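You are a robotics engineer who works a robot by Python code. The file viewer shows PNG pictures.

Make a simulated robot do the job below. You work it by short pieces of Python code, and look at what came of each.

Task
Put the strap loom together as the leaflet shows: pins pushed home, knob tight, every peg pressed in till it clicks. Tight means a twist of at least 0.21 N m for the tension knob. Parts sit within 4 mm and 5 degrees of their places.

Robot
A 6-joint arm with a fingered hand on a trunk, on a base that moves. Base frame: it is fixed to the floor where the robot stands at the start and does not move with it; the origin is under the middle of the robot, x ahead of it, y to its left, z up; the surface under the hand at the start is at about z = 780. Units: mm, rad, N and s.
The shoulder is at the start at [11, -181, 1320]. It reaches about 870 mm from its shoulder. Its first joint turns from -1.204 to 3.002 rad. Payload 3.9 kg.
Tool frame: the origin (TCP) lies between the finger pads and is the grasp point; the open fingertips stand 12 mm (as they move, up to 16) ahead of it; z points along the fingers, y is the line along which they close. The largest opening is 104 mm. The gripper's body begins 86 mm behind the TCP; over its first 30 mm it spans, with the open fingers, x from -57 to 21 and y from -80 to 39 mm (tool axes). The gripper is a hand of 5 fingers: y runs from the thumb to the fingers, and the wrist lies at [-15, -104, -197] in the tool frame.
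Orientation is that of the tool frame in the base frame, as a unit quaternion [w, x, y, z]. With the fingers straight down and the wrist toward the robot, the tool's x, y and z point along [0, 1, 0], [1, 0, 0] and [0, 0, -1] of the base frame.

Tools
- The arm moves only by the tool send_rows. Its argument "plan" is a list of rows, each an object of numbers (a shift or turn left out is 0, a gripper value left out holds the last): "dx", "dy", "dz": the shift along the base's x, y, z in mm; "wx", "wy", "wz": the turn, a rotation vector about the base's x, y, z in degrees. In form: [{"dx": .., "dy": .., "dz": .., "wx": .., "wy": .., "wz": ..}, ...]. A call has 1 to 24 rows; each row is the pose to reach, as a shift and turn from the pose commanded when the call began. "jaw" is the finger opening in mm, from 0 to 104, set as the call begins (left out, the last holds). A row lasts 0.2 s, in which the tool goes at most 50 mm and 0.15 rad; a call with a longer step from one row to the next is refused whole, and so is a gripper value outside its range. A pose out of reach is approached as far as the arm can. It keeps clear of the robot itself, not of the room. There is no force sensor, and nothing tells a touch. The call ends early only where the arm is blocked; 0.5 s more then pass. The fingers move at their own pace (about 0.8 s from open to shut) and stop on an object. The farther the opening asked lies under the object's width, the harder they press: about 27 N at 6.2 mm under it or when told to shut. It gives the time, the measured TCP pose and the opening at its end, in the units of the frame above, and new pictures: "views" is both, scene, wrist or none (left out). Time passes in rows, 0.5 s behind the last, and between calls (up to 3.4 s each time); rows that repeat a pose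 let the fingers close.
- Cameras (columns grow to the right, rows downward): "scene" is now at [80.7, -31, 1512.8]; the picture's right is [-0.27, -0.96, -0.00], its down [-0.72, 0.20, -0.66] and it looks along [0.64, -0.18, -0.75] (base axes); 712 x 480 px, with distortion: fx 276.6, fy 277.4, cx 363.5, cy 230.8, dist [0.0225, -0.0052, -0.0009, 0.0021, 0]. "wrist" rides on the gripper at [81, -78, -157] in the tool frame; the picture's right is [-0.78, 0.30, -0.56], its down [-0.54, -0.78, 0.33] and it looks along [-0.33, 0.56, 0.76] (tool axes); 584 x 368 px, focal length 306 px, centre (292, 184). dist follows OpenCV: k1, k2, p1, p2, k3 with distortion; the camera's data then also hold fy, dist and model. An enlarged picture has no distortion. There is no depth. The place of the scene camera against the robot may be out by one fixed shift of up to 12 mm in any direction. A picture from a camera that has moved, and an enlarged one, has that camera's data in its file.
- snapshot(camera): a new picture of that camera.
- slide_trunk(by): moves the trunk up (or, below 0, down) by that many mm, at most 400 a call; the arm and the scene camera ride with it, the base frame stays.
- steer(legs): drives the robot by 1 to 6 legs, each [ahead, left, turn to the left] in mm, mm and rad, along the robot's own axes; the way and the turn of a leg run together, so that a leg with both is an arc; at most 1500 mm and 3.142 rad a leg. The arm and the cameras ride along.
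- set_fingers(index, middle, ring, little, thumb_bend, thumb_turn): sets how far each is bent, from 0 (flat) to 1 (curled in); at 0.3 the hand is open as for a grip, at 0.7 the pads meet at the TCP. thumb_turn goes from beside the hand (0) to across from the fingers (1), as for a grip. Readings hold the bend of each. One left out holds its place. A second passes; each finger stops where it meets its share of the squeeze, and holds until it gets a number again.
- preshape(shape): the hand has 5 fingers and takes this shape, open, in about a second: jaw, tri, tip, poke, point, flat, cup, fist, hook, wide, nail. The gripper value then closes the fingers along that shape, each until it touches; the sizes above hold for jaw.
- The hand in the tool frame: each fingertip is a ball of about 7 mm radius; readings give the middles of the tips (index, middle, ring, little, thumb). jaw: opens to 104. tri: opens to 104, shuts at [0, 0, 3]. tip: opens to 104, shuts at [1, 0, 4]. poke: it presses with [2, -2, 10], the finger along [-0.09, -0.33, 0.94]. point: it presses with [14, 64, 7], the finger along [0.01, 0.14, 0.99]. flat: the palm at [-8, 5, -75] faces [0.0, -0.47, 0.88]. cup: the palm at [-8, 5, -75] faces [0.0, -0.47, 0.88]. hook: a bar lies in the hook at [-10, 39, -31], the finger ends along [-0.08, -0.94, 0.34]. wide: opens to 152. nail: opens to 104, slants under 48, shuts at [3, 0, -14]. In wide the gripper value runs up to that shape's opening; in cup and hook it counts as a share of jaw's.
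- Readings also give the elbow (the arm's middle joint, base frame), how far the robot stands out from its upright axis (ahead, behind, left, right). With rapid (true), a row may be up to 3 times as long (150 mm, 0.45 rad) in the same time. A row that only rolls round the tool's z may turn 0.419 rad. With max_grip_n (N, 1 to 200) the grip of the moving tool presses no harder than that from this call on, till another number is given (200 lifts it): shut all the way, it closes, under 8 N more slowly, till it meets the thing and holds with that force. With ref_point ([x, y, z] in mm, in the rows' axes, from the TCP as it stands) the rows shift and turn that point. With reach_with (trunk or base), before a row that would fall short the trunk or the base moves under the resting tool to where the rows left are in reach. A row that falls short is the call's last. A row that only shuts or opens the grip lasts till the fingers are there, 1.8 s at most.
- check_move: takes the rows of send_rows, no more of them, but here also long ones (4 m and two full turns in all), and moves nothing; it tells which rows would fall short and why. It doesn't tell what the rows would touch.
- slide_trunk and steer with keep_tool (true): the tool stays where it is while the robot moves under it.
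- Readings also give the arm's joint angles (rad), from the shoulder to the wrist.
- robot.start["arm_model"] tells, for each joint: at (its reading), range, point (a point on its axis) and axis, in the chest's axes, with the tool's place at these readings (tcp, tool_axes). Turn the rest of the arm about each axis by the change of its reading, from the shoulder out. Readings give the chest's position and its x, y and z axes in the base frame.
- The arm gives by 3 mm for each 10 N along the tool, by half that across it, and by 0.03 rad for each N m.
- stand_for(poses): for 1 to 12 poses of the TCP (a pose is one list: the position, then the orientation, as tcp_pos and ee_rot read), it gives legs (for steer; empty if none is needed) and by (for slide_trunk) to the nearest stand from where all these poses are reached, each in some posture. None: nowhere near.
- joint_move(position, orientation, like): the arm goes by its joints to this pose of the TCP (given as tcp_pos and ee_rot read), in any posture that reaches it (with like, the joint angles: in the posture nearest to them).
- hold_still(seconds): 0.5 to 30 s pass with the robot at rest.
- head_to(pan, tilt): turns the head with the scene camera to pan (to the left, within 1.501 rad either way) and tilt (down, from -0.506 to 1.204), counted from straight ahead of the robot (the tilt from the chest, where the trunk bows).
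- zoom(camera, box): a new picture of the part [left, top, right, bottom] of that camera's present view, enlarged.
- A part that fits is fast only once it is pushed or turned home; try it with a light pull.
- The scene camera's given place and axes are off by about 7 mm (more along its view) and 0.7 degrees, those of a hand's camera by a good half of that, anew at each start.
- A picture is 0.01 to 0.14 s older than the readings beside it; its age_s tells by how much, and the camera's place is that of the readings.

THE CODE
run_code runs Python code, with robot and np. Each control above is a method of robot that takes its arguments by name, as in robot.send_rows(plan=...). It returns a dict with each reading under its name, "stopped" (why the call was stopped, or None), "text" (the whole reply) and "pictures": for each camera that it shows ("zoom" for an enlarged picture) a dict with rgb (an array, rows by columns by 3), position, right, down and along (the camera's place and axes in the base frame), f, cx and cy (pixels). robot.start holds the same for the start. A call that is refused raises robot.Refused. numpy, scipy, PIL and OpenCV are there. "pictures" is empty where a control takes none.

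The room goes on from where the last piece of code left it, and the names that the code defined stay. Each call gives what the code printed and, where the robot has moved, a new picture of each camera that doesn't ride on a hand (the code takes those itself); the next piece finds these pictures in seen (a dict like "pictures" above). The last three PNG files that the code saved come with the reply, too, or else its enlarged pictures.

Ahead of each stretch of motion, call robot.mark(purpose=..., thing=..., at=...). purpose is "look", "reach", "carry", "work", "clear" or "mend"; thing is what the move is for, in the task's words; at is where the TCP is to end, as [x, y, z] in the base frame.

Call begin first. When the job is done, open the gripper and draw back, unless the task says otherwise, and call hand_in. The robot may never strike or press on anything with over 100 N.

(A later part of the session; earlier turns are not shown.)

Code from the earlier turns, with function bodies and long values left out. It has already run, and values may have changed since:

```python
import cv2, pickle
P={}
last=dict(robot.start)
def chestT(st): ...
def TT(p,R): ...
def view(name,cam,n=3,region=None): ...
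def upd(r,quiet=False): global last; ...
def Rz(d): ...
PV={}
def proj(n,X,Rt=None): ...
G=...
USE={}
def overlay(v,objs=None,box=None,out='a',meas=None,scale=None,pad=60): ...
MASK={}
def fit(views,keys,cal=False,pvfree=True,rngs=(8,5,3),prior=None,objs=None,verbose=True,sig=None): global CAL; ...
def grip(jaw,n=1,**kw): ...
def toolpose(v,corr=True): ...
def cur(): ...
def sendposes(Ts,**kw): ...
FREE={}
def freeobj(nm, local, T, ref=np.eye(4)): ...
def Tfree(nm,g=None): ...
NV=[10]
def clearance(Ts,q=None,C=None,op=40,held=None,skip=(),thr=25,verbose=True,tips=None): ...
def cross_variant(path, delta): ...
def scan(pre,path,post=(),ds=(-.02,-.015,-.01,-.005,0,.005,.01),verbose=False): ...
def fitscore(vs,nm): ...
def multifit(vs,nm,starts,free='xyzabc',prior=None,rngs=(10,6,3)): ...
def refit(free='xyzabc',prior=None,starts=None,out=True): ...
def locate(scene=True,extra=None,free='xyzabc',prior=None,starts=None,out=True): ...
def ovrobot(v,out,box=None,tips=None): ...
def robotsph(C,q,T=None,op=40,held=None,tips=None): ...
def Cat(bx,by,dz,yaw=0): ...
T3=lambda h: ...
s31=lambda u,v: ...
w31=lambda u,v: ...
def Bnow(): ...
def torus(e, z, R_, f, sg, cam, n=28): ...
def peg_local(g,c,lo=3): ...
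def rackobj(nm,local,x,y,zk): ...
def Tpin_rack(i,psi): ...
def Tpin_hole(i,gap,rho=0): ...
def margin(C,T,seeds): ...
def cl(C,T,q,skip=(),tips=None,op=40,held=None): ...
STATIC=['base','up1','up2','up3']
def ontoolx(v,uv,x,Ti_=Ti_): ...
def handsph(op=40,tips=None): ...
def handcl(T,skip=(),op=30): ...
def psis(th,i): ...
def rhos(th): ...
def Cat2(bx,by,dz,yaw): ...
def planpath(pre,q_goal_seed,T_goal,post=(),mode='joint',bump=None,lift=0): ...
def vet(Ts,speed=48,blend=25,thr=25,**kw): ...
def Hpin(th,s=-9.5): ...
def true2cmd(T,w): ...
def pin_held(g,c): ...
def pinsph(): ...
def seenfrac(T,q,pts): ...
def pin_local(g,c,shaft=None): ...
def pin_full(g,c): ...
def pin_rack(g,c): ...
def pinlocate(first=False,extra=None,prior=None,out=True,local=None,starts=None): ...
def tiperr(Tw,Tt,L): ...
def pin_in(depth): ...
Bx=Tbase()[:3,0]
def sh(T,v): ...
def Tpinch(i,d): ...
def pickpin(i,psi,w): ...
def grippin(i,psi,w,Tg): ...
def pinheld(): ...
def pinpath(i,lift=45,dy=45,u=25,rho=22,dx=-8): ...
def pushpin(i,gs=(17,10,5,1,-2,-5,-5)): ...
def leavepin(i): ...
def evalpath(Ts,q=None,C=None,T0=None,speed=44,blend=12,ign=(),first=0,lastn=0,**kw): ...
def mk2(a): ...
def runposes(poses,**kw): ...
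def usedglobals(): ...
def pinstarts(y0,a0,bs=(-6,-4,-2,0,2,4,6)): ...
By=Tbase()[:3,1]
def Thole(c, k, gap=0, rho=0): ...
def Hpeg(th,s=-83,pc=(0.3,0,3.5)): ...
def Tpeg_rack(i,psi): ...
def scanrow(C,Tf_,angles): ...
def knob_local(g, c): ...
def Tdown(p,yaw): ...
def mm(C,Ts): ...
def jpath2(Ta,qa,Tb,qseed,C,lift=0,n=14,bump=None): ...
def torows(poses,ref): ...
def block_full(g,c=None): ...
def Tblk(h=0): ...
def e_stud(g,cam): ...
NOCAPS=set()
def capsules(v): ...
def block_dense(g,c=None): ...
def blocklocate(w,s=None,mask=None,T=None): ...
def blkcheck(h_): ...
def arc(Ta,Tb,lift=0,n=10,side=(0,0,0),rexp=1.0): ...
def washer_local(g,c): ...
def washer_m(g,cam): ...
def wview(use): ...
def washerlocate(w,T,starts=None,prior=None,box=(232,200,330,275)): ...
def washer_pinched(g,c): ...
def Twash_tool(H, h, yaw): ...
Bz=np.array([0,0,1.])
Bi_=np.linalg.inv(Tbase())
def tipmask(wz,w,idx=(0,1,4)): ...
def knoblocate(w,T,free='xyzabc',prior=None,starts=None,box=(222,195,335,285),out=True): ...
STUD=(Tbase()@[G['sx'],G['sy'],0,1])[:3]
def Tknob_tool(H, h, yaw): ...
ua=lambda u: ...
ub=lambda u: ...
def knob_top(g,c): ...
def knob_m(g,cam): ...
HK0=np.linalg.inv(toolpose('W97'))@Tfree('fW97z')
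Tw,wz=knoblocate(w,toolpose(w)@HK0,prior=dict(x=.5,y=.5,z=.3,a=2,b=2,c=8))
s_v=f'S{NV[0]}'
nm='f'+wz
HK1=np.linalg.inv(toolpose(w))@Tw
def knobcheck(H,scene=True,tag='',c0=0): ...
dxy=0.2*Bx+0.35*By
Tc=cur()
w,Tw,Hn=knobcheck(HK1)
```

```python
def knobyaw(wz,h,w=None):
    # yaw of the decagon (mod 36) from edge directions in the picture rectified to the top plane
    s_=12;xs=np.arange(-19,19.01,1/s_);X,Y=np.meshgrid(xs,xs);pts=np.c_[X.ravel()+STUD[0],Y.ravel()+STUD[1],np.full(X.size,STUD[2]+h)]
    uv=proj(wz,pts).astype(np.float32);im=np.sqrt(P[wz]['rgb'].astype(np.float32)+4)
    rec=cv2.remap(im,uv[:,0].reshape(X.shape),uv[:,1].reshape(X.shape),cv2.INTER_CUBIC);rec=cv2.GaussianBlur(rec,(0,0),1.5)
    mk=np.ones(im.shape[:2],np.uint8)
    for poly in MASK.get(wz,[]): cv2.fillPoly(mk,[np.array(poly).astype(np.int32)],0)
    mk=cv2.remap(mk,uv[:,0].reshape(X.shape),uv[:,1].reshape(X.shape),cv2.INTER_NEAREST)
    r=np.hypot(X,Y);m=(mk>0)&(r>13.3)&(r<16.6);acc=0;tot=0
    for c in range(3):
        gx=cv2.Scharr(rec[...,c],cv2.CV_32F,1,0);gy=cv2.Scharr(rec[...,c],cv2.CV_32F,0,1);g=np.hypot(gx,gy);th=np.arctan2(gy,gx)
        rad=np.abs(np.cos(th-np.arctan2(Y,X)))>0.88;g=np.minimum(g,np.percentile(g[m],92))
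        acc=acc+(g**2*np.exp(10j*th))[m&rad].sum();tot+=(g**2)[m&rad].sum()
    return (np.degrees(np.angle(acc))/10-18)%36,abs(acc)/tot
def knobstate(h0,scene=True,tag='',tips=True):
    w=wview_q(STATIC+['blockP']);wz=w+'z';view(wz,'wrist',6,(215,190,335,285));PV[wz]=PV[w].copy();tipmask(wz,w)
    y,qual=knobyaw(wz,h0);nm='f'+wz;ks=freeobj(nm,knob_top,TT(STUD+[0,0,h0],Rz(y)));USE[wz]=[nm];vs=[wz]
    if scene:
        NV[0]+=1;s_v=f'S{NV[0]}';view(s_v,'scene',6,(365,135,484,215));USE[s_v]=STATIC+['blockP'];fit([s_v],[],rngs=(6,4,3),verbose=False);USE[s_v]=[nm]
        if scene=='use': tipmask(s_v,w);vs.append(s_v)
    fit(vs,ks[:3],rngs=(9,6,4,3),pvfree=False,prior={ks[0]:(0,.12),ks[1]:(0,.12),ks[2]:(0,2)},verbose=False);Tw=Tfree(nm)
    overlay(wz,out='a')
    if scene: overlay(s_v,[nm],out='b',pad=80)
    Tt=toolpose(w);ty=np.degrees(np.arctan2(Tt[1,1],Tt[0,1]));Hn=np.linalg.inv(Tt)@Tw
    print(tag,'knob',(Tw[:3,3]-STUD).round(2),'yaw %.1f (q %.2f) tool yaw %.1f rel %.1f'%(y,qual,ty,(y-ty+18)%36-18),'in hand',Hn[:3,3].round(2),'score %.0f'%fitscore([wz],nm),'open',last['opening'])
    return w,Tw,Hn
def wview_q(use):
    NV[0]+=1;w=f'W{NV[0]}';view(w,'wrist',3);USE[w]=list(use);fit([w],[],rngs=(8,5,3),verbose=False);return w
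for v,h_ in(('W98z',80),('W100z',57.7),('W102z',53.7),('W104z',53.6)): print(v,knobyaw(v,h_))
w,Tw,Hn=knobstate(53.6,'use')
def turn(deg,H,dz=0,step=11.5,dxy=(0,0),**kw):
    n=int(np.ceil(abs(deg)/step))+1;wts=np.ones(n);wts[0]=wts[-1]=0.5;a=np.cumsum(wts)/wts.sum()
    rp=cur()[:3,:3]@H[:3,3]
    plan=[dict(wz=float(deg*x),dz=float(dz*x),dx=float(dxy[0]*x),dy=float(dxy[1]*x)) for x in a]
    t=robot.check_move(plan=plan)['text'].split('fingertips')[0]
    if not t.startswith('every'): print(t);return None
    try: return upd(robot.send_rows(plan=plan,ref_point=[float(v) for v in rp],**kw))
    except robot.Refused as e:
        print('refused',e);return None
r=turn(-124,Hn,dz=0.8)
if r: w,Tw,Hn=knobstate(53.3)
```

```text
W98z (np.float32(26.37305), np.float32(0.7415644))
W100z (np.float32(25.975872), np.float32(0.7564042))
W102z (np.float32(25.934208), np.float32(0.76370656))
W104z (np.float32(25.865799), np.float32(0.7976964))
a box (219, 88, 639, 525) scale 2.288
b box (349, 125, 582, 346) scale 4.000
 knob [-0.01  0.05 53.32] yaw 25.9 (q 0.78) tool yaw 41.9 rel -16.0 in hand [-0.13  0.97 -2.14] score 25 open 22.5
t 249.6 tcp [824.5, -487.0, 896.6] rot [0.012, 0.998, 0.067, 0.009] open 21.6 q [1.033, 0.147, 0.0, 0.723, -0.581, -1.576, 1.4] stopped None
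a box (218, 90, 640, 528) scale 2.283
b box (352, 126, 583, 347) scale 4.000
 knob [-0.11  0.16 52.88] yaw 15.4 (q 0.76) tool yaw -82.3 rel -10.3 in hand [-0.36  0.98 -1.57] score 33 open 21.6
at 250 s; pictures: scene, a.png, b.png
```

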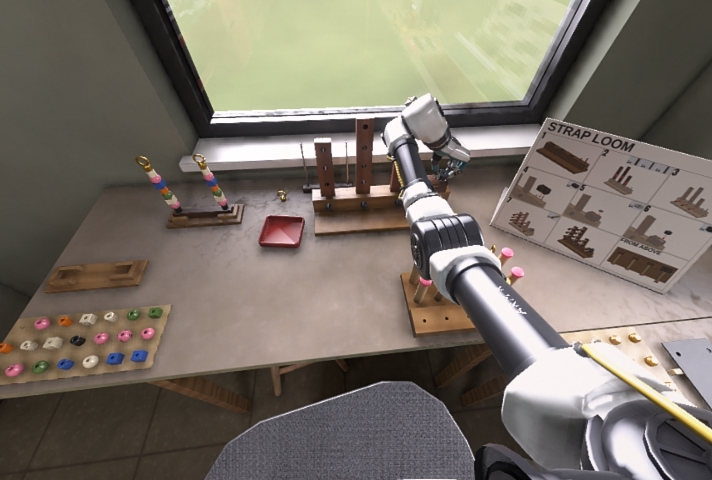

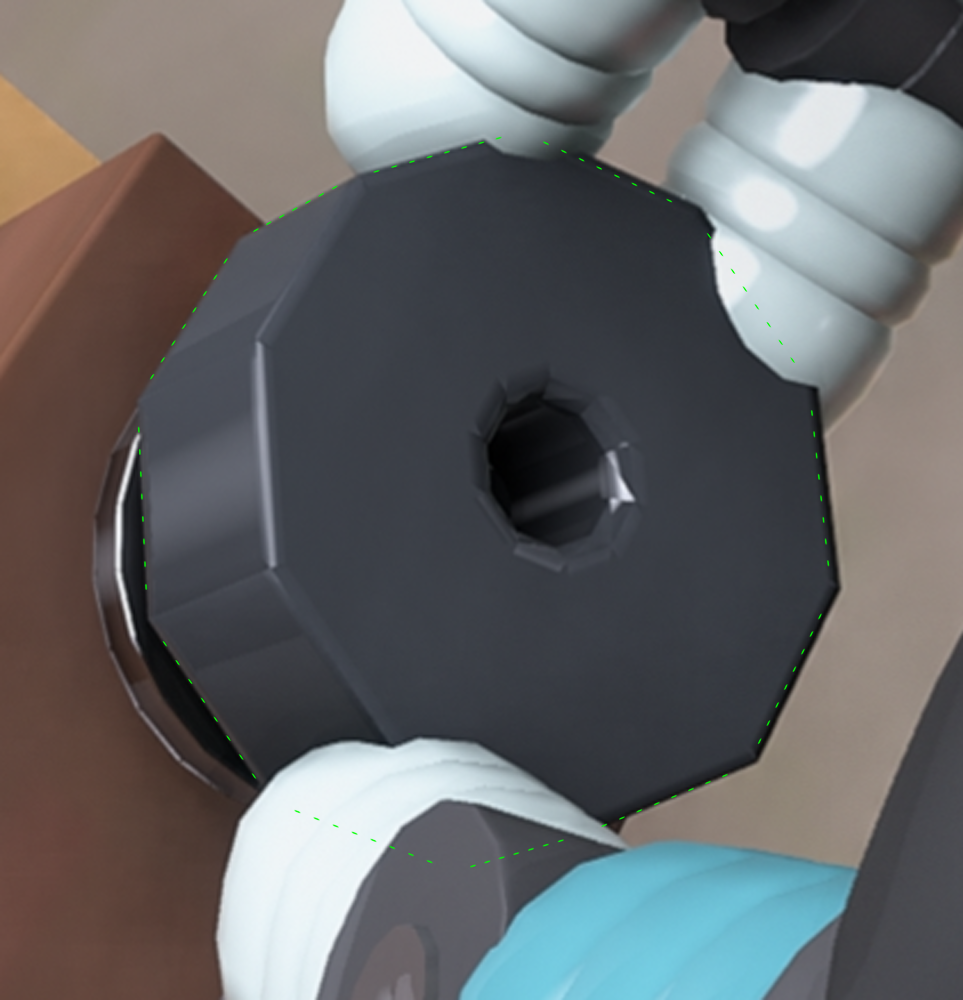

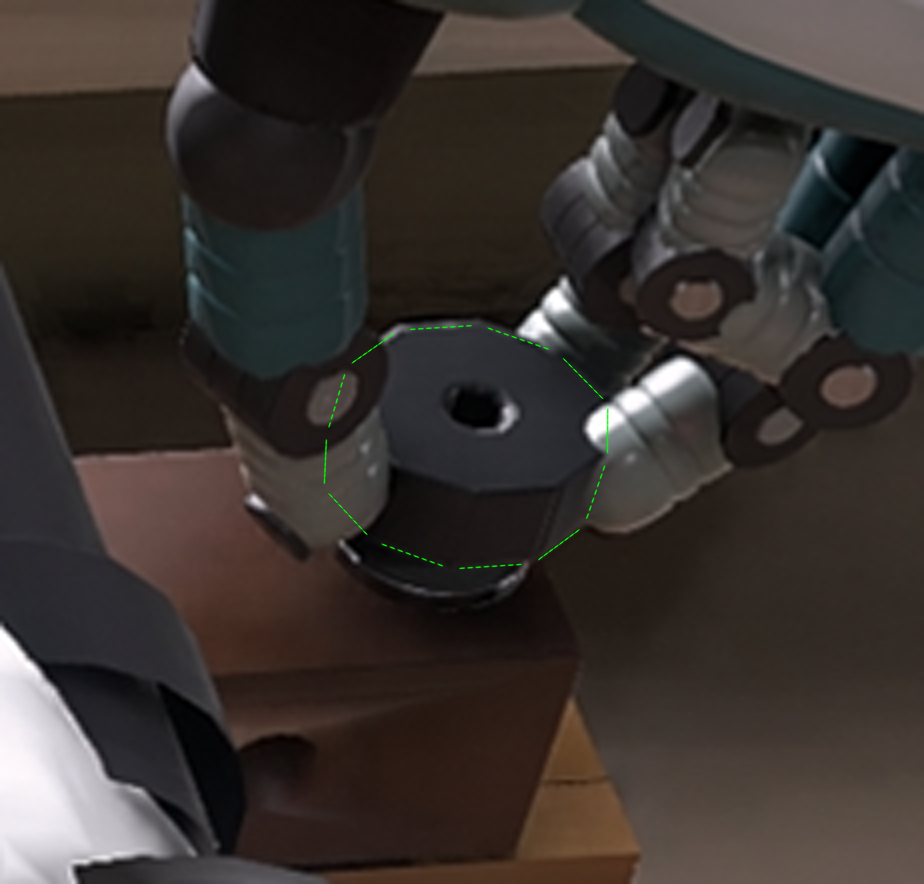

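```python
def turnback(deg,jaw=43.,dz=0,step=20,wait=1):
    n=int(np.ceil(abs(deg)/step))+1;wts=np.ones(n);wts[0]=wts[-1]=0.5;a=np.r_[[0]*wait,np.cumsum(wts)/wts.sum()]
    plan=[dict(wz=float(deg*x),dz=float(dz*x)) for x in a]
    rp=cur()[:3,:3]@np.array([0,0.8,0])
    return upd(robot.send_rows(plan=plan,jaw=jaw,ref_point=[float(v) for v in rp]))
turnback(124,wait=2)
w,Tw,Hn=knobstate(53.0,'use');print(last['fingertips'])
```

```text
t 253.0 tcp [825.8, -488.4, 898.2] rot [-0.006, 0.407, 0.913, 0.014] open 43.7 q [1.011, 0.506, 0.0, 0.871, 0.838, -1.473, -0.888] stopped None
a box (215, 91, 641, 525) scale 2.304
b box (350, 126, 581, 346) scale 4.000
 knob [-0.06  0.08 53.04] yaw 13.8 (q 0.80) tool yaw 41.9 rel 7.9 in hand [-0.04  0.47 -2.33] score 52 open 43.7
[[8.7, 29.3, 4.2], [-9.2, 28.8, 4.1], [-24.9, -6.0, -55.1], [-36.2, -8.2, -62.4], [0.3, -29.5, 3.0]]
at 253 s; pictures: scene, a.png, b.png
```

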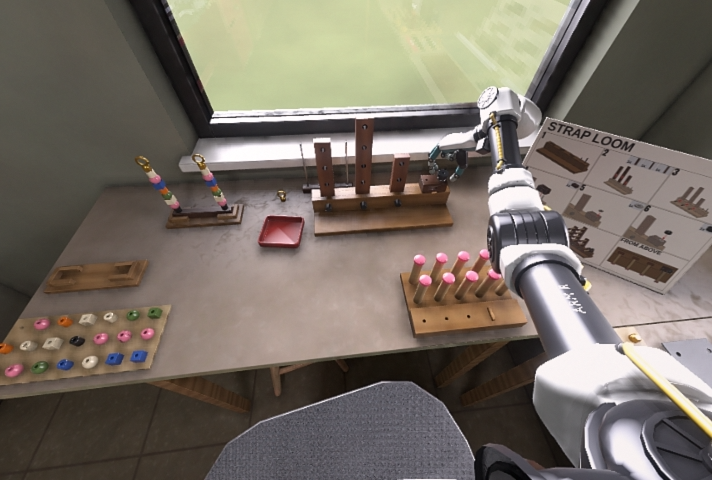

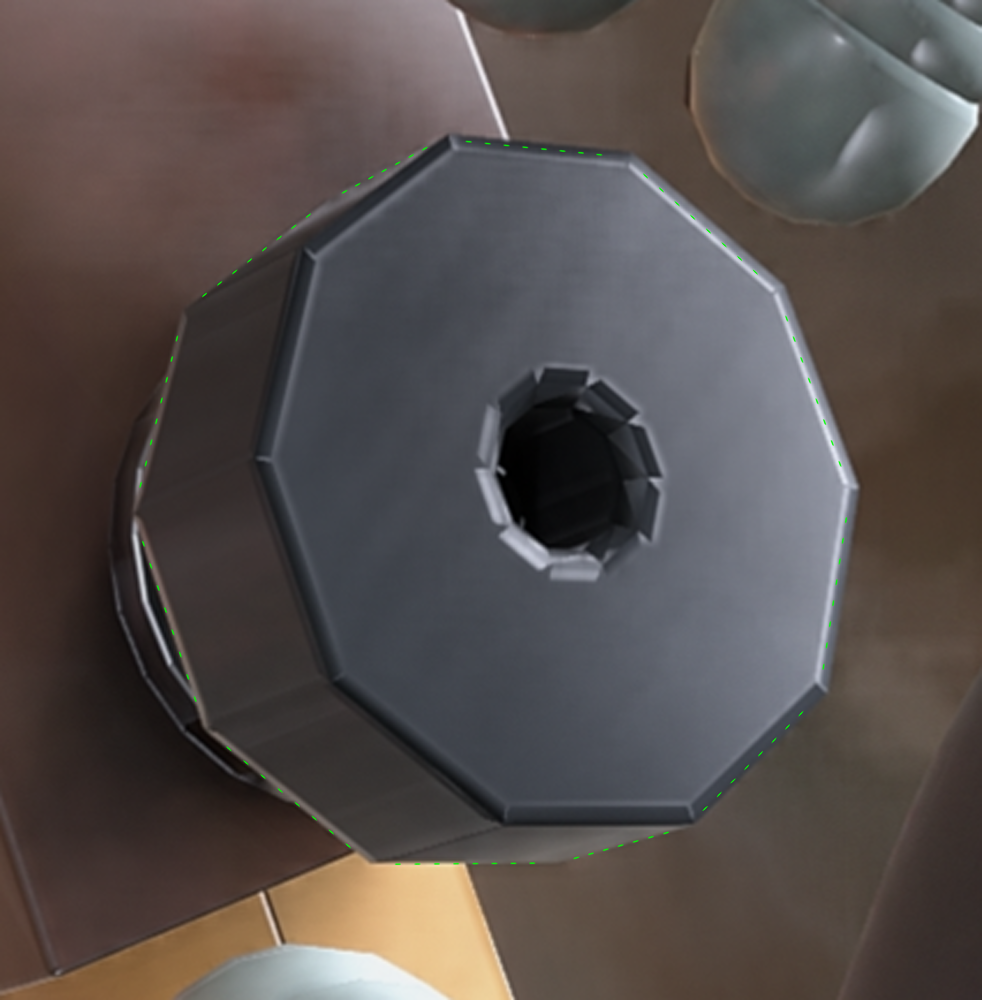

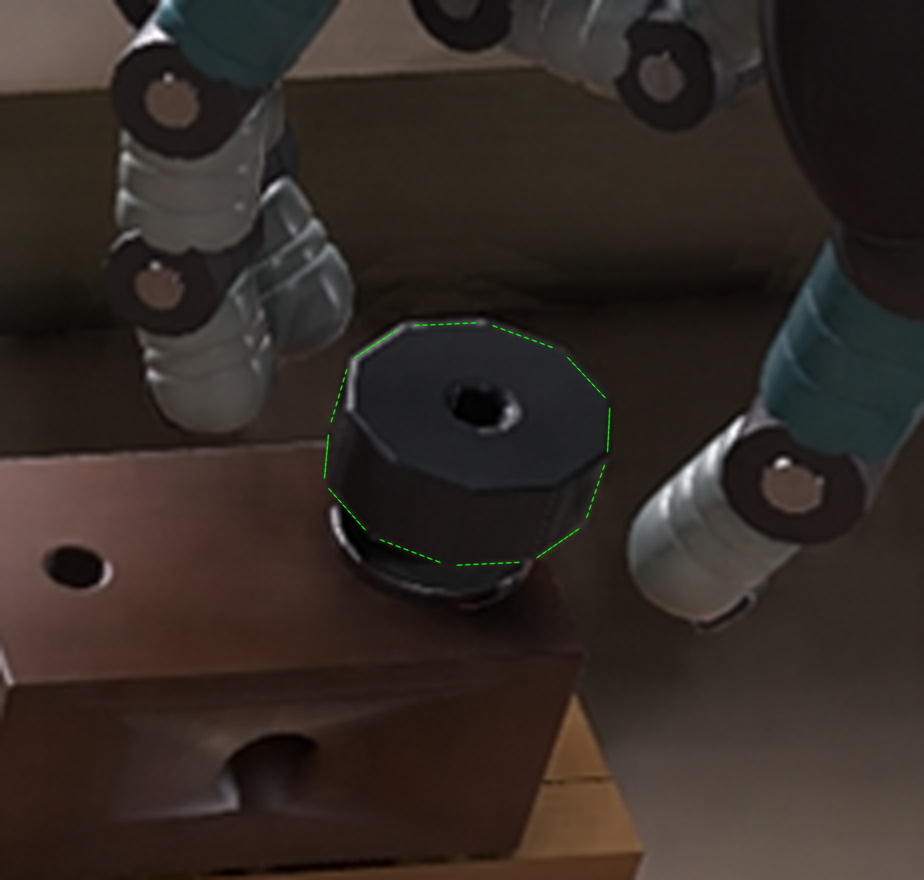

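```python
C=chestT(last)
for y in(56,-86): clearance([(Tknob_tool(HK0,52,y),np.array([1.1,.3,0,.7,0.01*y+.3,-1.5,-0.02*y]))],C=C,thr=50,skip=('block','stud','beam'),op=44)
def toolyaw(): 
    T=cur();return np.degrees(np.arctan2(T[1,1],T[0,1]))
def stroke(Hn,h,end=-86,back=54,N=11):
    grip(0,max_grip_n=N)
    y0=toolyaw();r=turn(end-y0,Hn,dz=-0.4,step=14)
    if not r: return None
    w,Tw,H2=knobstate(h-0.35,False,'end of stroke:')
    return y0
y0=stroke(Hn,53.04)
turnback(54-toolyaw(),wait=2);w,Tw,Hn=knobstate(52.7,'use','free:')
```

```text
ikerr 4.0 q end [ 1.24  0.48  0.48  0.8  -1.51 -1.27] min [ 1.24  0.48  0.48  0.8  -1.51 -1.27] max [ 1.24  0.48  0.48  0.8  -1.51 -1.27] 
  close: {}
ikerr 0.0 q end [ 1.09  0.15  0.6  -0.56 -1.58  1.46] min [ 1.09  0.15  0.6  -0.56 -1.58  1.46] max [ 1.09  0.15  0.6  -0.56 -1.58  1.46] 
  close: {('hand', 'post3'): (48, 0), ('arm', 'post2'): (17, 0)}
t 254.3 tcp [825.7, -488.7, 897.8] rot [-0.007, 0.408, 0.913, 0.013] open 24.1 q [1.011, 0.506, 0.0, 0.869, 0.836, -1.471, -0.887] stopped None
[[9.2, 18.7, 3.7], [-9.3, 17.4, 4.6], [-24.9, -6.6, -58.3], [-35.9, -8.0, -64.3], [0.7, -20.7, 2.8]] [0.61, 0.62, 0.97, 0.98, 0.6, 1.0]
t 256.9 tcp [824.4, -487.8, 897.1] rot [0.014, 0.999, 0.037, 0.011] open 22.2 q [1.061, 0.141, 0.0, 0.66, -0.597, -1.585, 1.468] stopped None
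a box (214, 92, 641, 527) scale 2.299
end of stroke: knob [-0.11  0.22 52.49] yaw 32.5 (q 0.76) tool yaw -85.9 rel 10.4 in hand [ 0.26  0.23 -2.87] score 24 open 22.2
t 260.7 tcp [827.8, -491.0, 895.3] rot [-0.005, 0.319, 0.948, 0.012] open 42.4 q [1.323, 0.478, 0.0, 0.325, 0.778, -1.433, -1.285] stopped None
a box (198, 72, 625, 510) scale 2.283
b box (351, 124, 583, 345) scale 4.000
free: knob [ 0.02 -0.01 52.89] yaw 31.9 (q 0.82) tool yaw 52.8 rel 15.1 in hand [ 3.11  0.83 -3.63] score 51 open 42.4
at 261 s; pictures: scene, a.png, b.png
```

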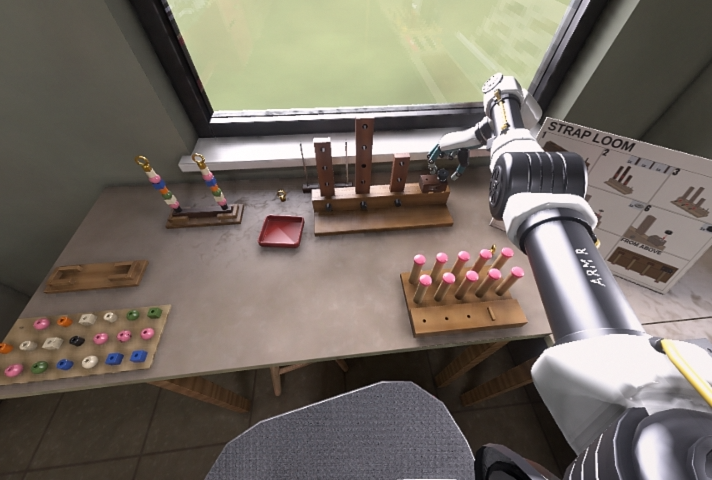

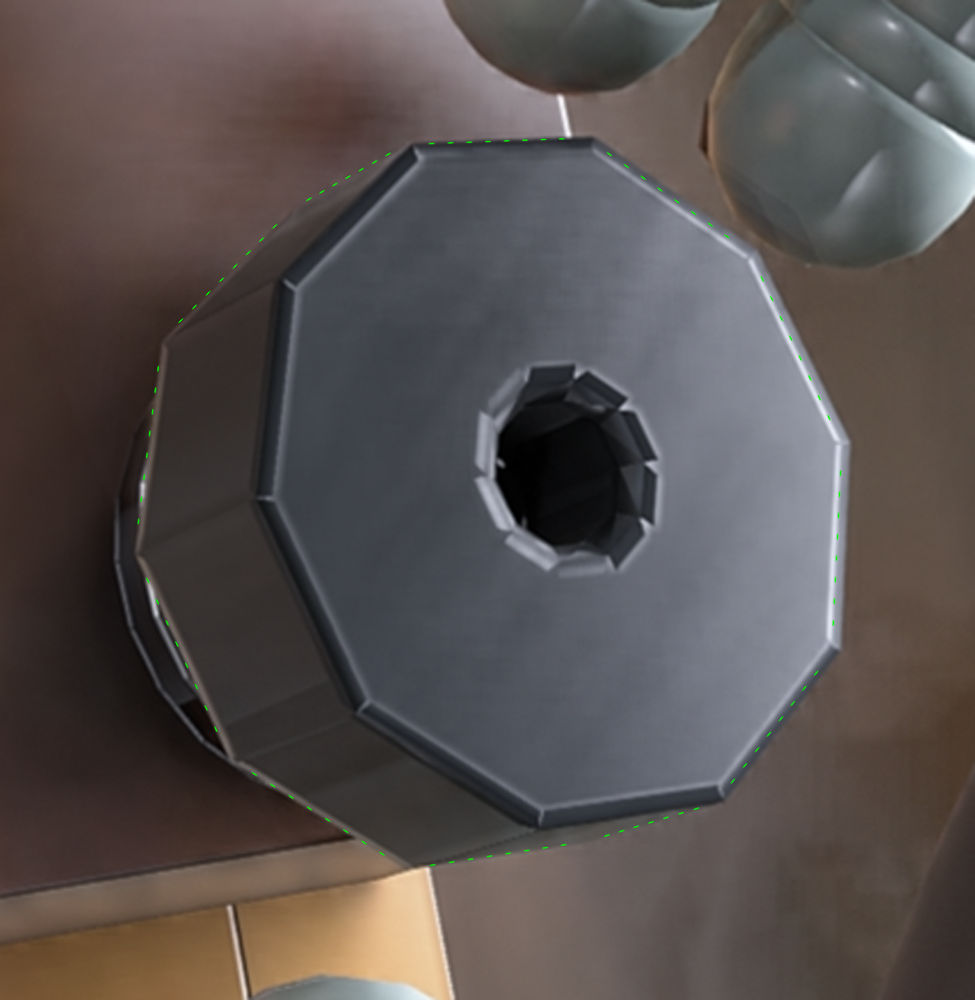

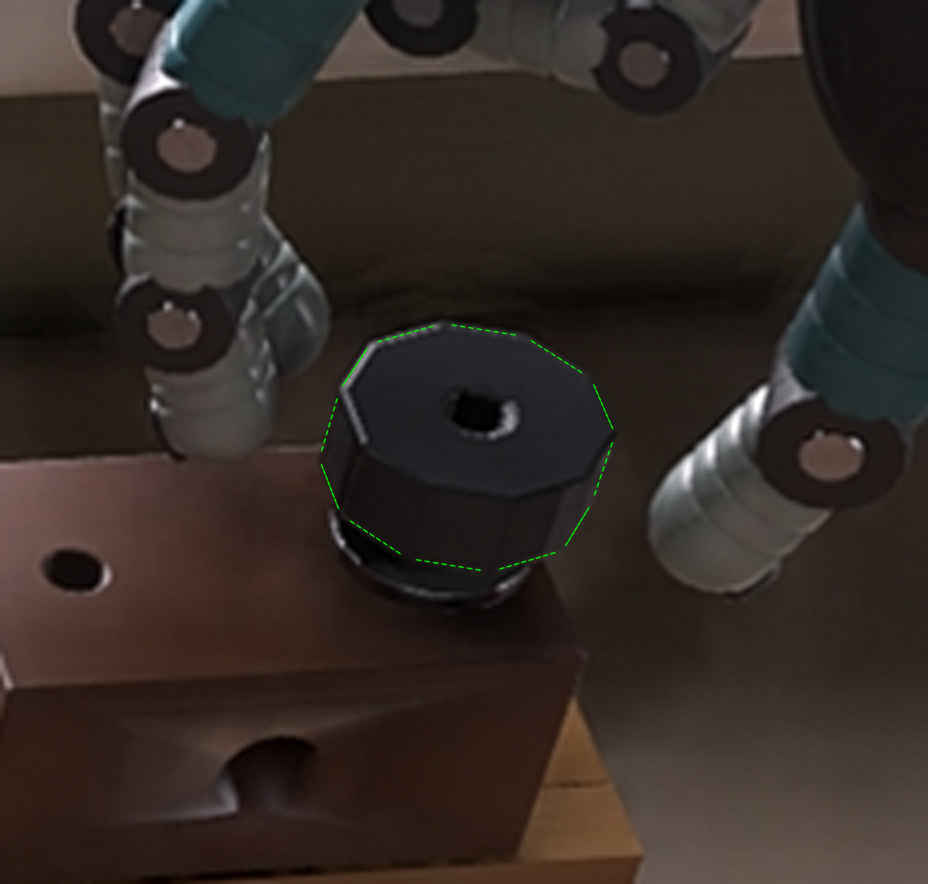

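```python
def darkc(v,p,r):
    uv=proj(v,p);im=P[v]['rgb'].astype(float).mean(2);x0,y0=int(uv[0]-r),int(uv[1]-r);sub=im[y0:y0+2*r+1,x0:x0+2*r+1]
    lo=sub.min();hi=np.median(np.r_[sub[0],sub[-1],sub[:,0],sub[:,-1]]);wg=np.clip((lo+0.6*(hi-lo)-sub)/(0.4*(hi-lo)),0,1);Y,X=np.mgrid[:2*r+1,:2*r+1]
    return np.array([x0+(wg*X).sum()/wg.sum(),y0+(wg*Y).sum()/wg.sum()])
def knobh(v):
    pb=(Tfree('blockP')@[-22,0,G['kH'],1])[:3];off=darkc(v,pb,12)-proj(v,pb);u=darkc(v,STUD+[0,0,52],12)-off
    a,b_=proj(v,STUD+[0,0,52]),proj(v,STUD+[0,0,53]);d=b_-a;return round(52+(u-a)@d/(d@d),2),round(float(np.cross(np.r_[d,0],np.r_[u-a,0])[2]/np.linalg.norm(d)),2)
print([(v,knobh(v)) for v in sorted([k for k in P if k.startswith('S1') and k[1:].isdigit() and int(k[1:])>100],key=lambda k:int(k[1:]))])
```

```text
[('S101', (np.float64(57.33), 0.77)), ('S103', (np.float64(53.02), -0.59)), ('S105', (np.float64(53.02), -0.66)), ('S107', (np.float64(53.03), -0.68)), ('S109', (np.float64(55.72), 7.02)), ('S111', (np.float64(52.7), -0.73)), ('S114', (np.float64(52.36), -0.62))]
at 261 s; pictures: none, as the robot has not moved
```

```python
def stroke2(end=-86,N=11,pre=(0,0,0),dz=-0.37,step=15,cor=(0,0,0)):
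    y0=toolyaw();deg=end-y0-pre[-1];n=int(np.ceil(abs(deg)/step))+1;wts=np.ones(n);wts[0]=wts[-1]=0.5;a=np.cumsum(wts)/wts.sum()
    c=dict(dx=float(cor[0]),dy=float(cor[1]))
    plan=[dict(wz=float(p),dz=float(cor[2]),**c) for p in pre]+[dict(wz=float(pre[-1]+deg*x),dz=float(cor[2]+dz*x),**c) for x in a]
    rp=cur()[:3,:3]@np.array([0,0.7,0])
    return upd(robot.send_rows(plan=plan,ref_point=[float(v) for v in rp],jaw=0.,max_grip_n=N))
KN=dict(h=52.36,yaw=31.9,log=[])
def cycle(back=46,pre=(0,0,0),N=11,cor=(0,0,0)):
    y0=toolyaw();r=stroke2(pre=pre,N=N,cor=cor)
    if r['stopped']: return False
    y1=toolyaw();turnback(back-y1,wait=1,step=22)
    w,Tw,Hn=knobstate(KN['h'],'use','free:');s_=f'S{NV[0]}';h_=knobh(s_)[0];yk_=np.degrees(np.arctan2(Tw[1,0],Tw[0,0]))
    turned=(KN['yaw']-yk_);exp_=y0+pre[-1]-y1;lag=(exp_-turned+18)%36-18
    print('  height',h_,'drop %.2f'%(KN['h']-h_),'hand turned %.1f, lag mod 36 %.1f'%(exp_,lag));ok=KN['h']-h_>0.24 and -6<lag<7
    KN.update(h=h_,yaw=yk_,H=Hn,w=w);KN['log'].append((h_,lag));return ok
ok=cycle(pre=(-4,-7,-7,-7))
if ok: ok=cycle()
```

```text
t 264.5 tcp [825.6, -488.7, 895.1] rot [0.009, 0.999, 0.035, 0.008] open 24.3 q [1.075, 0.143, 0.0, 0.635, -0.588, -1.581, 1.471] stopped None
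t 267.7 tcp [826.6, -490.2, 895.2] rot [-0.003, 0.376, 0.927, 0.014] open 43.2 q [1.068, 0.503, 0.0, 0.771, 0.843, -1.484, -0.995] stopped None
a box (211, 70, 638, 508) scale 2.283
b box (349, 126, 581, 347) scale 4.000
free: knob [-0.07  0.1  52.48] yaw 13.1 (q 0.82) tool yaw 45.8 rel 3.4 in hand [ 1.56  1.76 -3.19] score 49 open 43.2
  height 51.97 drop 0.39 hand turned 131.8, lag mod 36 5.0
t 271.4 tcp [826.0, -488.4, 895.4] rot [0.012, 0.999, 0.035, 0.008] open 23.8 q [1.079, 0.143, 0.0, 0.623, -0.595, -1.574, 1.477] stopped None
t 275.1 tcp [825.7, -489.6, 895.7] rot [-0.005, 0.376, 0.927, 0.015] open 43.8 q [1.066, 0.504, 0.0, 0.77, 0.848, -1.485, -0.995] stopped None
a box (219, 72, 641, 513) scale 2.268
b box (349, 127, 581, 348) scale 4.000
free: knob [-0.07  0.07 52.11] yaw 32.6 (q 0.81) tool yaw 45.8 rel -13.2 in hand [ 1.2   1.62 -3.58] score 61 open 43.8
  height 51.61 drop 0.36 hand turned 131.9, lag mod 36 7.3
at 275 s; pictures: scene, a.png, b.png
```

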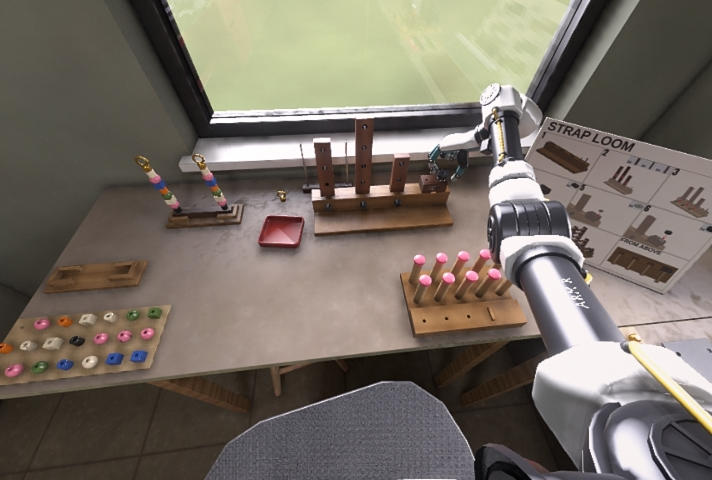

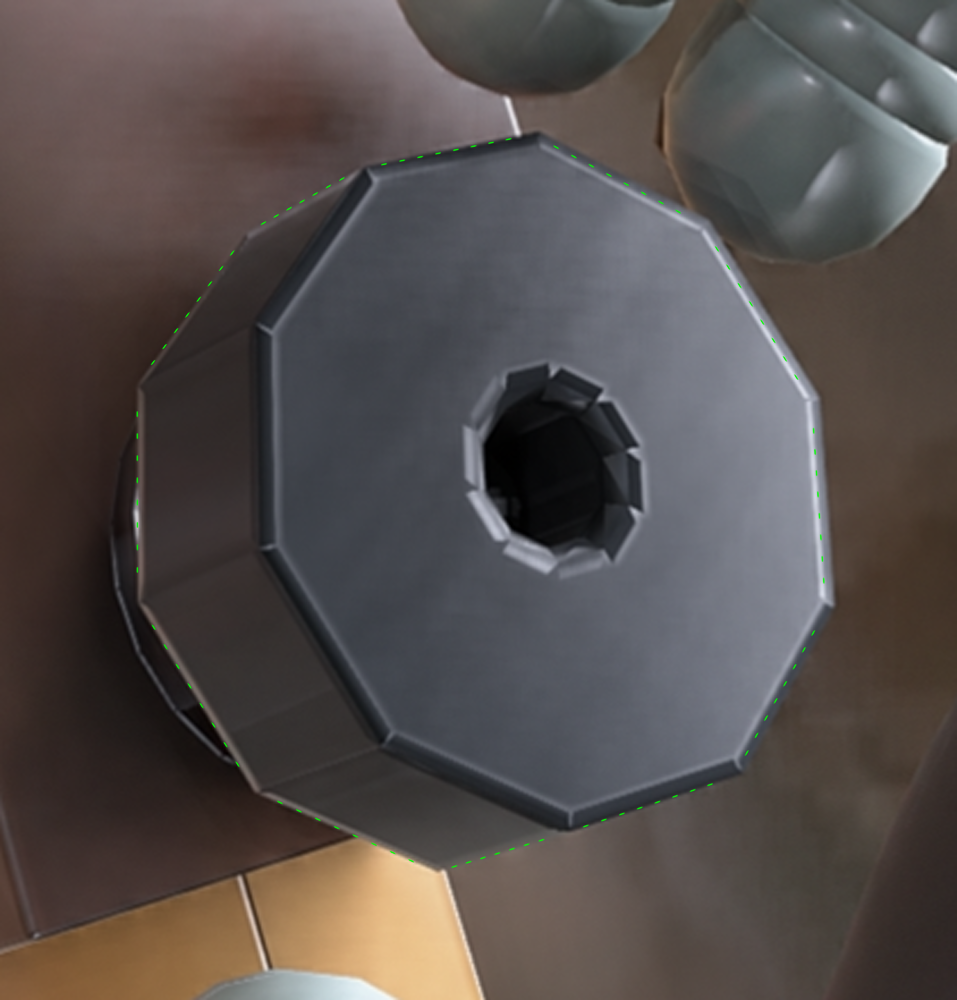

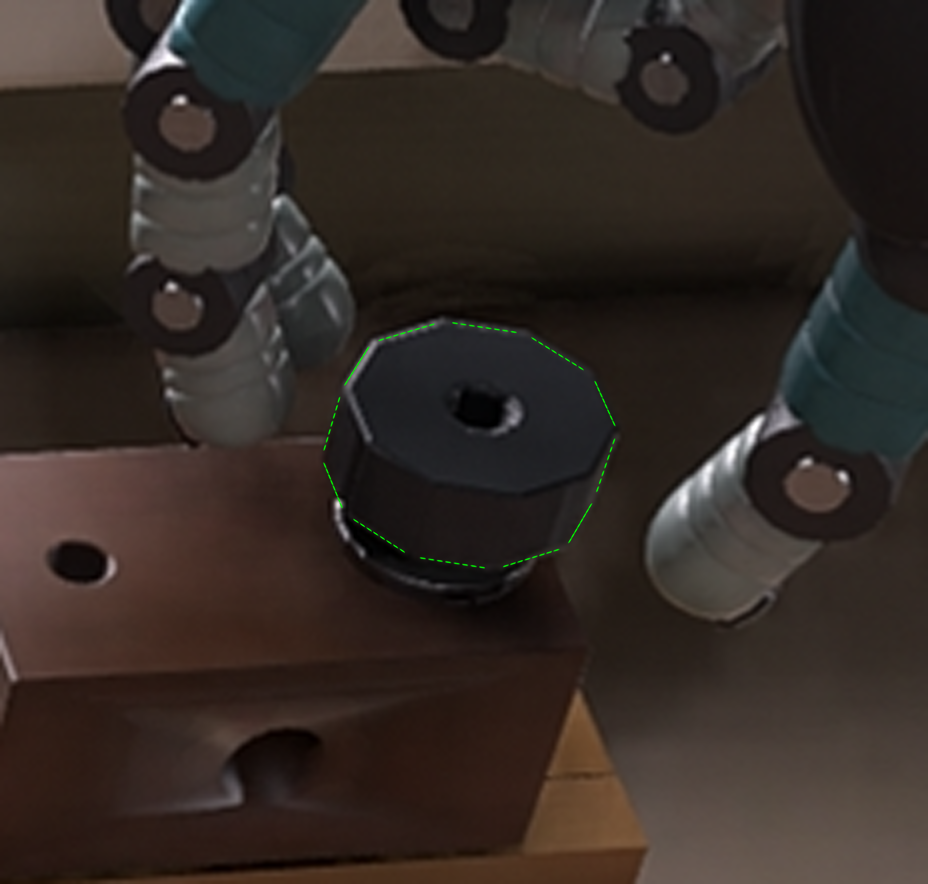

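```python
def corr():
    R=toolpose(KN['w'])[:3,:3];return R@(KN['H'][:3,3]-np.array([0.3,0.8,-2.7]))*0.7
def cycle(back=46,pre=(0,0,0,0),N=11,cor=(0,0,0)):
    y0=toolyaw();r=stroke2(pre=pre,N=N,cor=cor)
    if r['stopped']: return False
    w,Tw,H2=knobstate(KN['h']+0.1,False,'end:');yk_=np.degrees(np.arctan2(Tw[1,0],Tw[0,0]));y1=toolyaw()
    lag=(y0-y1-(KN['yaw']-yk_)+18)%36-18;print('  hand turned %.1f, lag mod 36 %.1f'%(y0-y1,lag),last['fingertips']);KN['endw']=w
    if not -3<lag<9: KN['yaw']=yk_;return False
    turnback(back-y1,wait=1,step=22)
    w,Tw,Hn=knobstate(KN['h']+0.1,'use','free:');s_=f'S{NV[0]}';h_=knobh(s_)[0];yk_=np.degrees(np.arctan2(Tw[1,0],Tw[0,0]))
    print('  height',h_,'drop %.2f'%(KN['h']-h_));ok=KN['h']-h_>0.26
    KN.update(h=h_,yaw=yk_,H=Hn,w=w);KN['log'].append((h_,lag));return ok
ok=cycle(cor=corr())
if ok: ok=cycle(cor=corr())
print(ok)
```

```text
t 278.3 tcp [824.4, -486.8, 895.7] rot [0.011, 0.999, 0.035, 0.013] open 25.1 q [1.059, 0.141, 0.0, 0.663, -0.592, -1.585, 1.471] stopped None
a box (215, 87, 642, 526) scale 2.278
end: knob [-0.01  0.18 51.62] yaw 18.8 (q 0.79) tool yaw -86.0 rel -3.2 in hand [ 0.34  0.57 -2.76] score 32 open 25.1
  hand turned 131.7, lag mod 36 10.0 [[7.8, 19.3, 3.3], [-8.5, 17.2, 3.2], [-25.0, -5.2, -65.3], [-36.9, -4.8, -71.2], [-1.7, -19.3, 2.0]]
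False
at 278 s; pictures: scene, a.png
```

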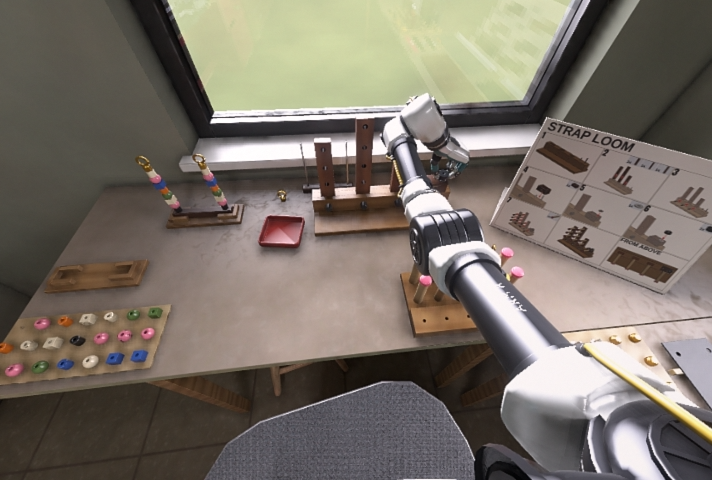

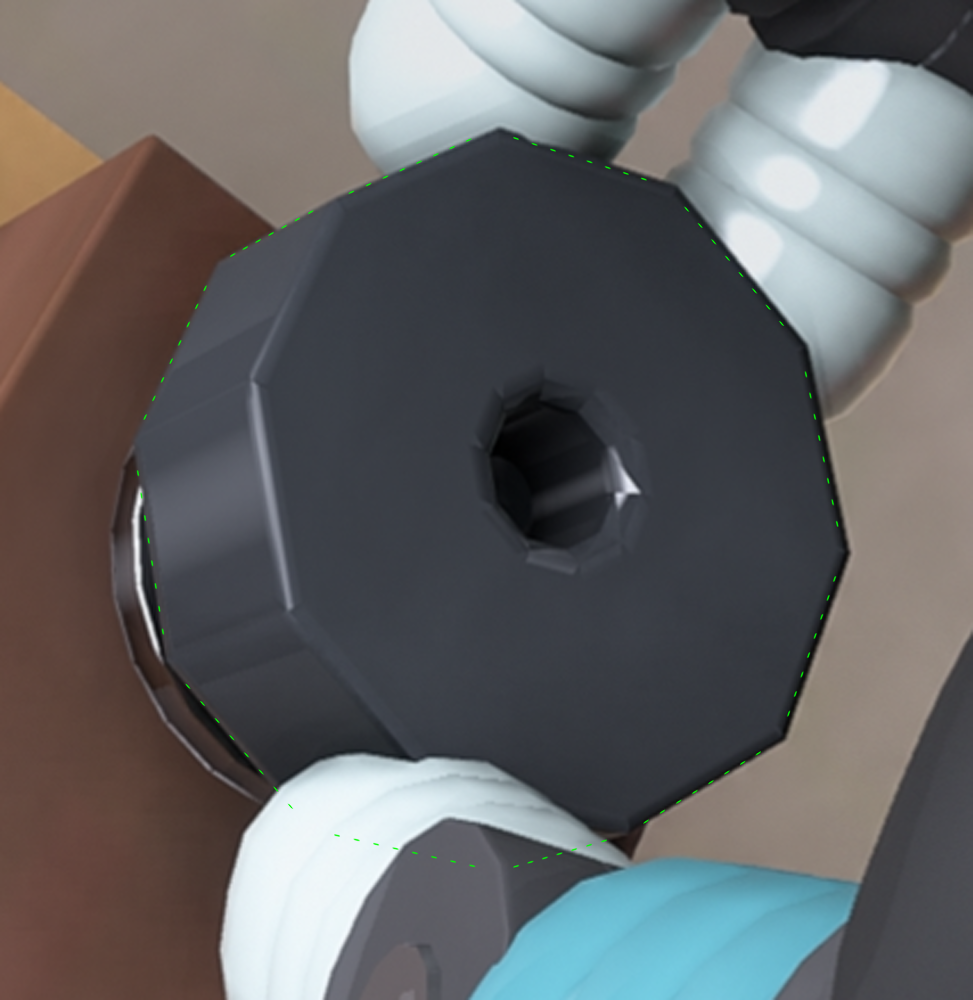

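```python
def yawof(w):
    T=toolpose(w);return np.degrees(np.arctan2(T[1,1],T[0,1]))
def springback(wl,jaw=43.):
    ql=np.array(last['joint angles']);yl=toolyaw()
    upd(robot.send_rows(plan=[dict(dx=0)],jaw=jaw))
    w,Tw,Hn=knobstate(KN['h'],False,'open:');d=yawof(w)-yawof(wl);dp=(toolpose(w)[:3,3]-toolpose(wl)[:3,3])
    print('  spring-back %.2f deg (reading %.2f) -> %.2f N m'%(d,toolyaw()-yl,-np.radians(d)/0.03),'shift',dp.round(2),'dq',(np.array(last['joint angles'])-ql).round(3));return w,Tw
springback(KN['endw'])
def backmeasure(back=46):
    turnback(back-toolyaw(),wait=0,step=22)
    w,Tw,Hn=knobstate(KN['h']+0.1,'use','free:');h_=knobh(f'S{NV[0]}')[0];yk_=np.degrees(np.arctan2(Tw[1,0],Tw[0,0]))
    print('  height',h_,'drop %.2f'%(KN['h']-h_));KN.update(h=h_,yaw=yk_,H=Hn,w=w)
backmeasure()
```

```text
t 279.9 tcp [826.3, -486.6, 895.5] rot [0.01, 0.999, 0.038, 0.01] open 43.7 q [1.065, 0.141, 0.0, 0.658, -0.59, -1.585, 1.468] stopped None
a box (224, 90, 649, 529) scale 2.278
open: knob [ 0.01  0.14 51.88] yaw 18.6 (q 0.84) tool yaw -85.8 rel -3.6 in hand [-0.84  0.92 -2.47] score 67 open 43.7
  spring-back 0.19 deg (reading 0.19) -> -0.11 N m shift [1.15 0.41 0.57] dq [ 0.006  0.     0.    -0.005  0.002  0.    -0.003]
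t 282.1 tcp [826.2, -490.0, 894.0] rot [-0.006, 0.374, 0.927, 0.013] open 43.7 q [1.077, 0.501, 0.0, 0.75, 0.84, -1.484, -1.004] stopped None
a box (214, 72, 642, 507) scale 2.299
b box (349, 127, 580, 348) scale 4.000
free: knob [-0.04  0.06 51.69] yaw 18.3 (q 0.82) tool yaw 46.0 rel 8.3 in hand [ 1.43  1.56 -3.72] score 48 open 43.7
  height 51.27 drop 0.34
at 282 s; pictures: scene, a.png, b.png
```

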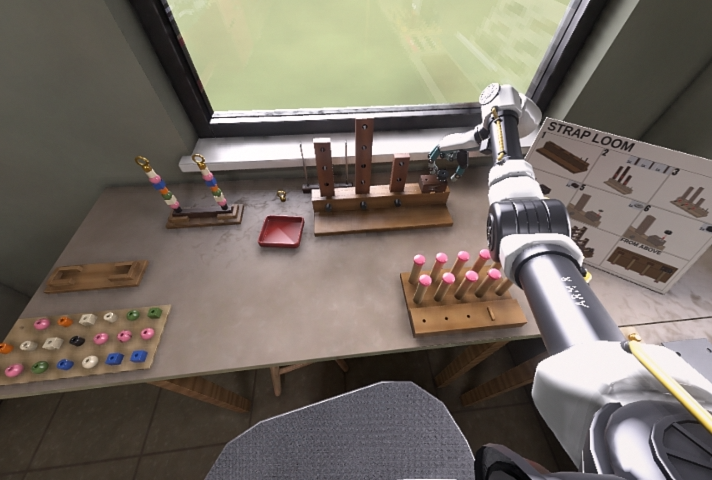

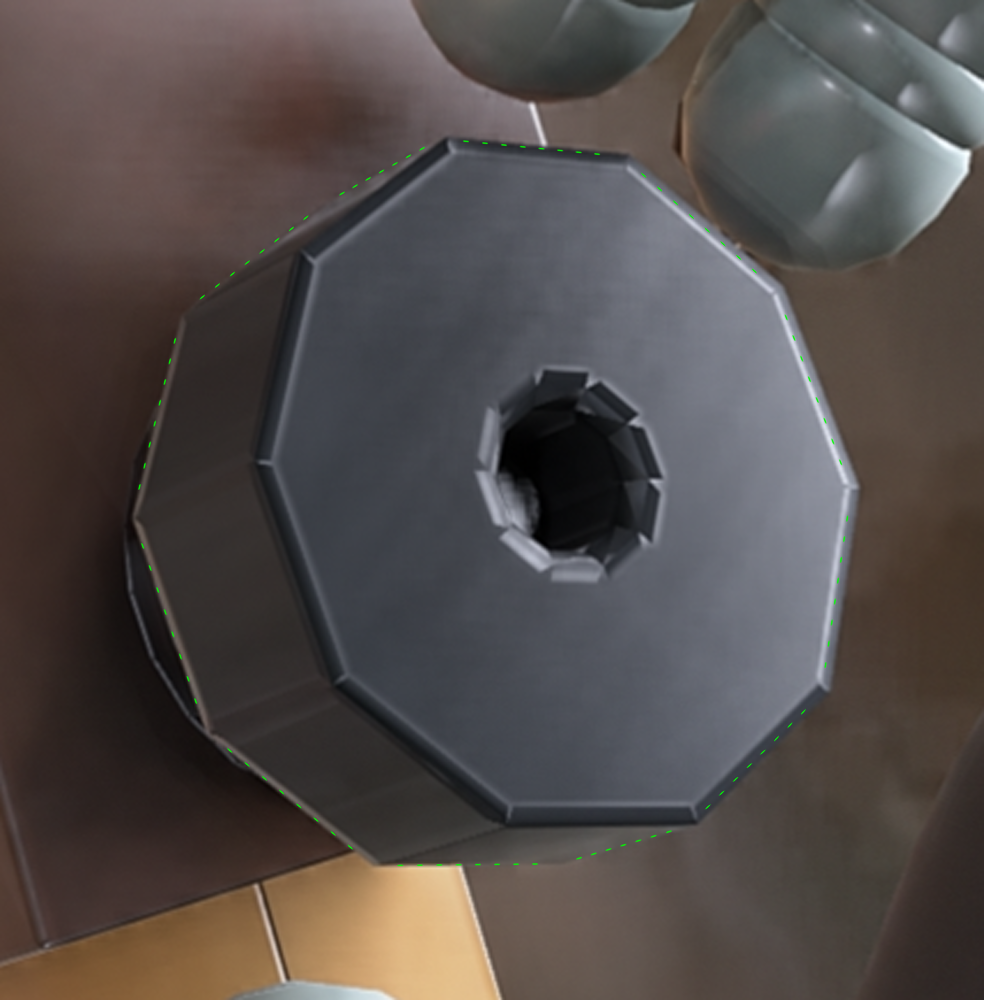

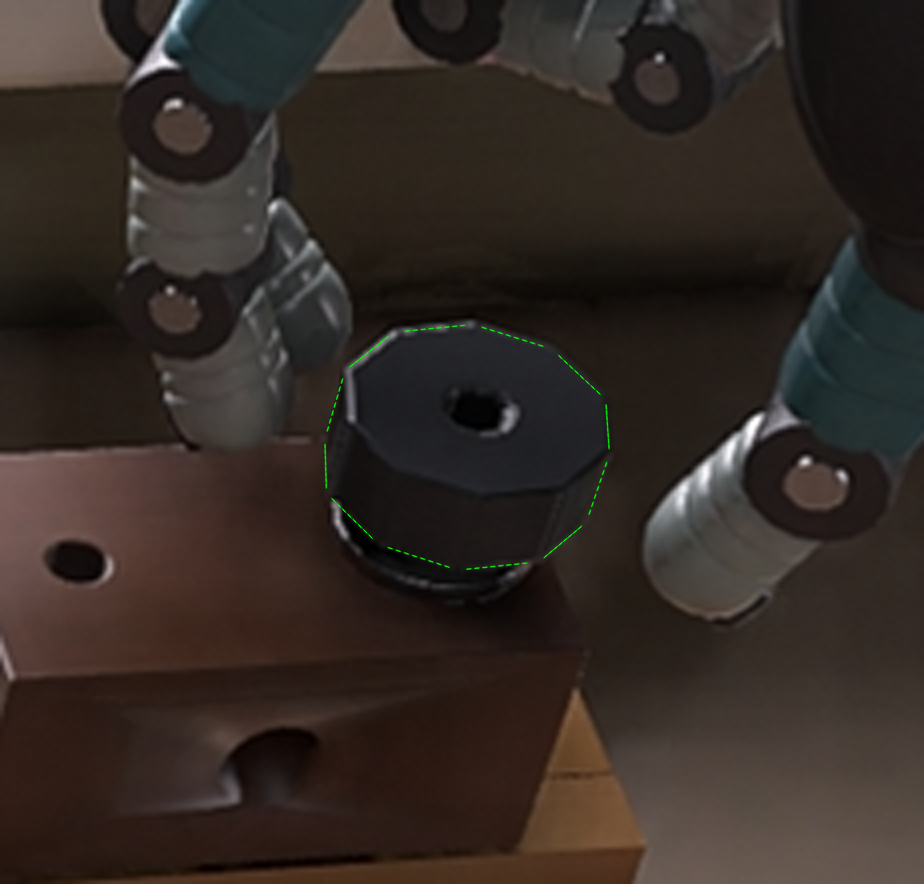

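```python
def cycle(back=46,pre=(0,0,0,0),N=12,cor=(0,0,0)):
    y0=toolyaw();r=stroke2(pre=pre,N=N,cor=cor)
    if r['stopped']: return False
    w,Tw,H2=knobstate(KN['h']+0.1,False,'end:');yk_=np.degrees(np.arctan2(Tw[1,0],Tw[0,0]));y1=toolyaw()
    lag=(y0-y1-(KN['yaw']-yk_)+18)%36-18;print('  hand turned %.1f, lag mod 36 %.1f'%(y0-y1,lag),last['fingertips']);KN['endw']=w
    if not -3<lag<13: return False
    turnback(back-y1,wait=1,step=22)
    w,Tw,Hn=knobstate(KN['h']+0.1,'use','free:');s_=f'S{NV[0]}';h_=knobh(s_)[0];yk_=np.degrees(np.arctan2(Tw[1,0],Tw[0,0]))
    print('  height',h_,'drop %.2f'%(KN['h']-h_));ok=KN['h']-h_>0.26
    KN.update(h=h_,yaw=yk_,H=Hn,w=w);KN['log'].append((h_,lag));return ok
ok=cycle(cor=(0,0,0.5))
if ok: ok=cycle()
print(ok)
```

```text
t 286.3 tcp [824.4, -487.4, 895.6] rot [0.011, 0.999, 0.032, 0.01] open 23.5 q [1.07, 0.143, 0.0, 0.642, -0.592, -1.583, 1.475] stopped None
a box (213, 94, 640, 530) scale 2.294
end: knob [-0.06  0.18 51.69] yaw 34.2 (q 0.71) tool yaw -86.2 rel 12.4 in hand [ 0.46 -0.16 -3.15] score 34 open 23.5
  hand turned 132.2, lag mod 36 4.2 [[7.8, 18.6, 4.3], [-9.3, 16.4, 3.9], [-25.3, -4.8, -65.4], [-38.0, -5.4, -69.6], [-1.8, -21.3, 1.5]]
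t 289.7 tcp [827.4, -490.0, 894.0] rot [-0.006, 0.373, 0.928, 0.012] open 44.0 q [1.084, 0.499, 0.0, 0.742, 0.84, -1.484, -1.012] stopped None
a box (212, 74, 635, 515) scale 2.268
b box (348, 128, 580, 349) scale 4.000
free: knob [-0.02  0.2  51.46] yaw 33.8 (q 0.81) tool yaw 46.3 rel -12.5 in hand [ 1.64  1.23 -3.18] score 65 open 44.0
  height 50.9 drop 0.37
t 294.0 tcp [823.9, -487.7, 893.2] rot [0.011, 0.999, 0.033, 0.009] open 22.8 q [1.065, 0.145, 0.0, 0.648, -0.59, -1.585, 1.473] stopped None
a box (206, 89, 632, 533) scale 2.252
end: knob [-0.1   0.2  50.89] yaw 9.6 (q 0.72) tool yaw -86.2 rel -12.2 in hand [ 1.57 -0.71 -3.44] score 29 open 22.8
  hand turned 132.5, lag mod 36 0.3 [[9.4, 17.0, 4.2], [-8.4, 15.7, 3.6], [-24.7, -5.2, -65.4], [-37.0, -6.8, -70.9], [0.6, -21.1, 3.4]]
t 297.1 tcp [826.2, -491.0, 895.7] rot [-0.007, 0.371, 0.929, 0.013] open 42.8 q [1.084, 0.501, 0.0, 0.742, 0.841, -1.487, -1.014] stopped None
a box (203, 76, 630, 514) scale 2.283
b box (349, 129, 581, 349) scale 4.000
free: knob [-0.11  0.13 51.25] yaw 10.0 (q 0.82) tool yaw 46.3 rel -0.3 in hand [ 1.73  1.26 -2.23] score 57 open 42.8
  height 50.53 drop 0.37
True
at 297 s; pictures: scene, a.png, b.png
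```

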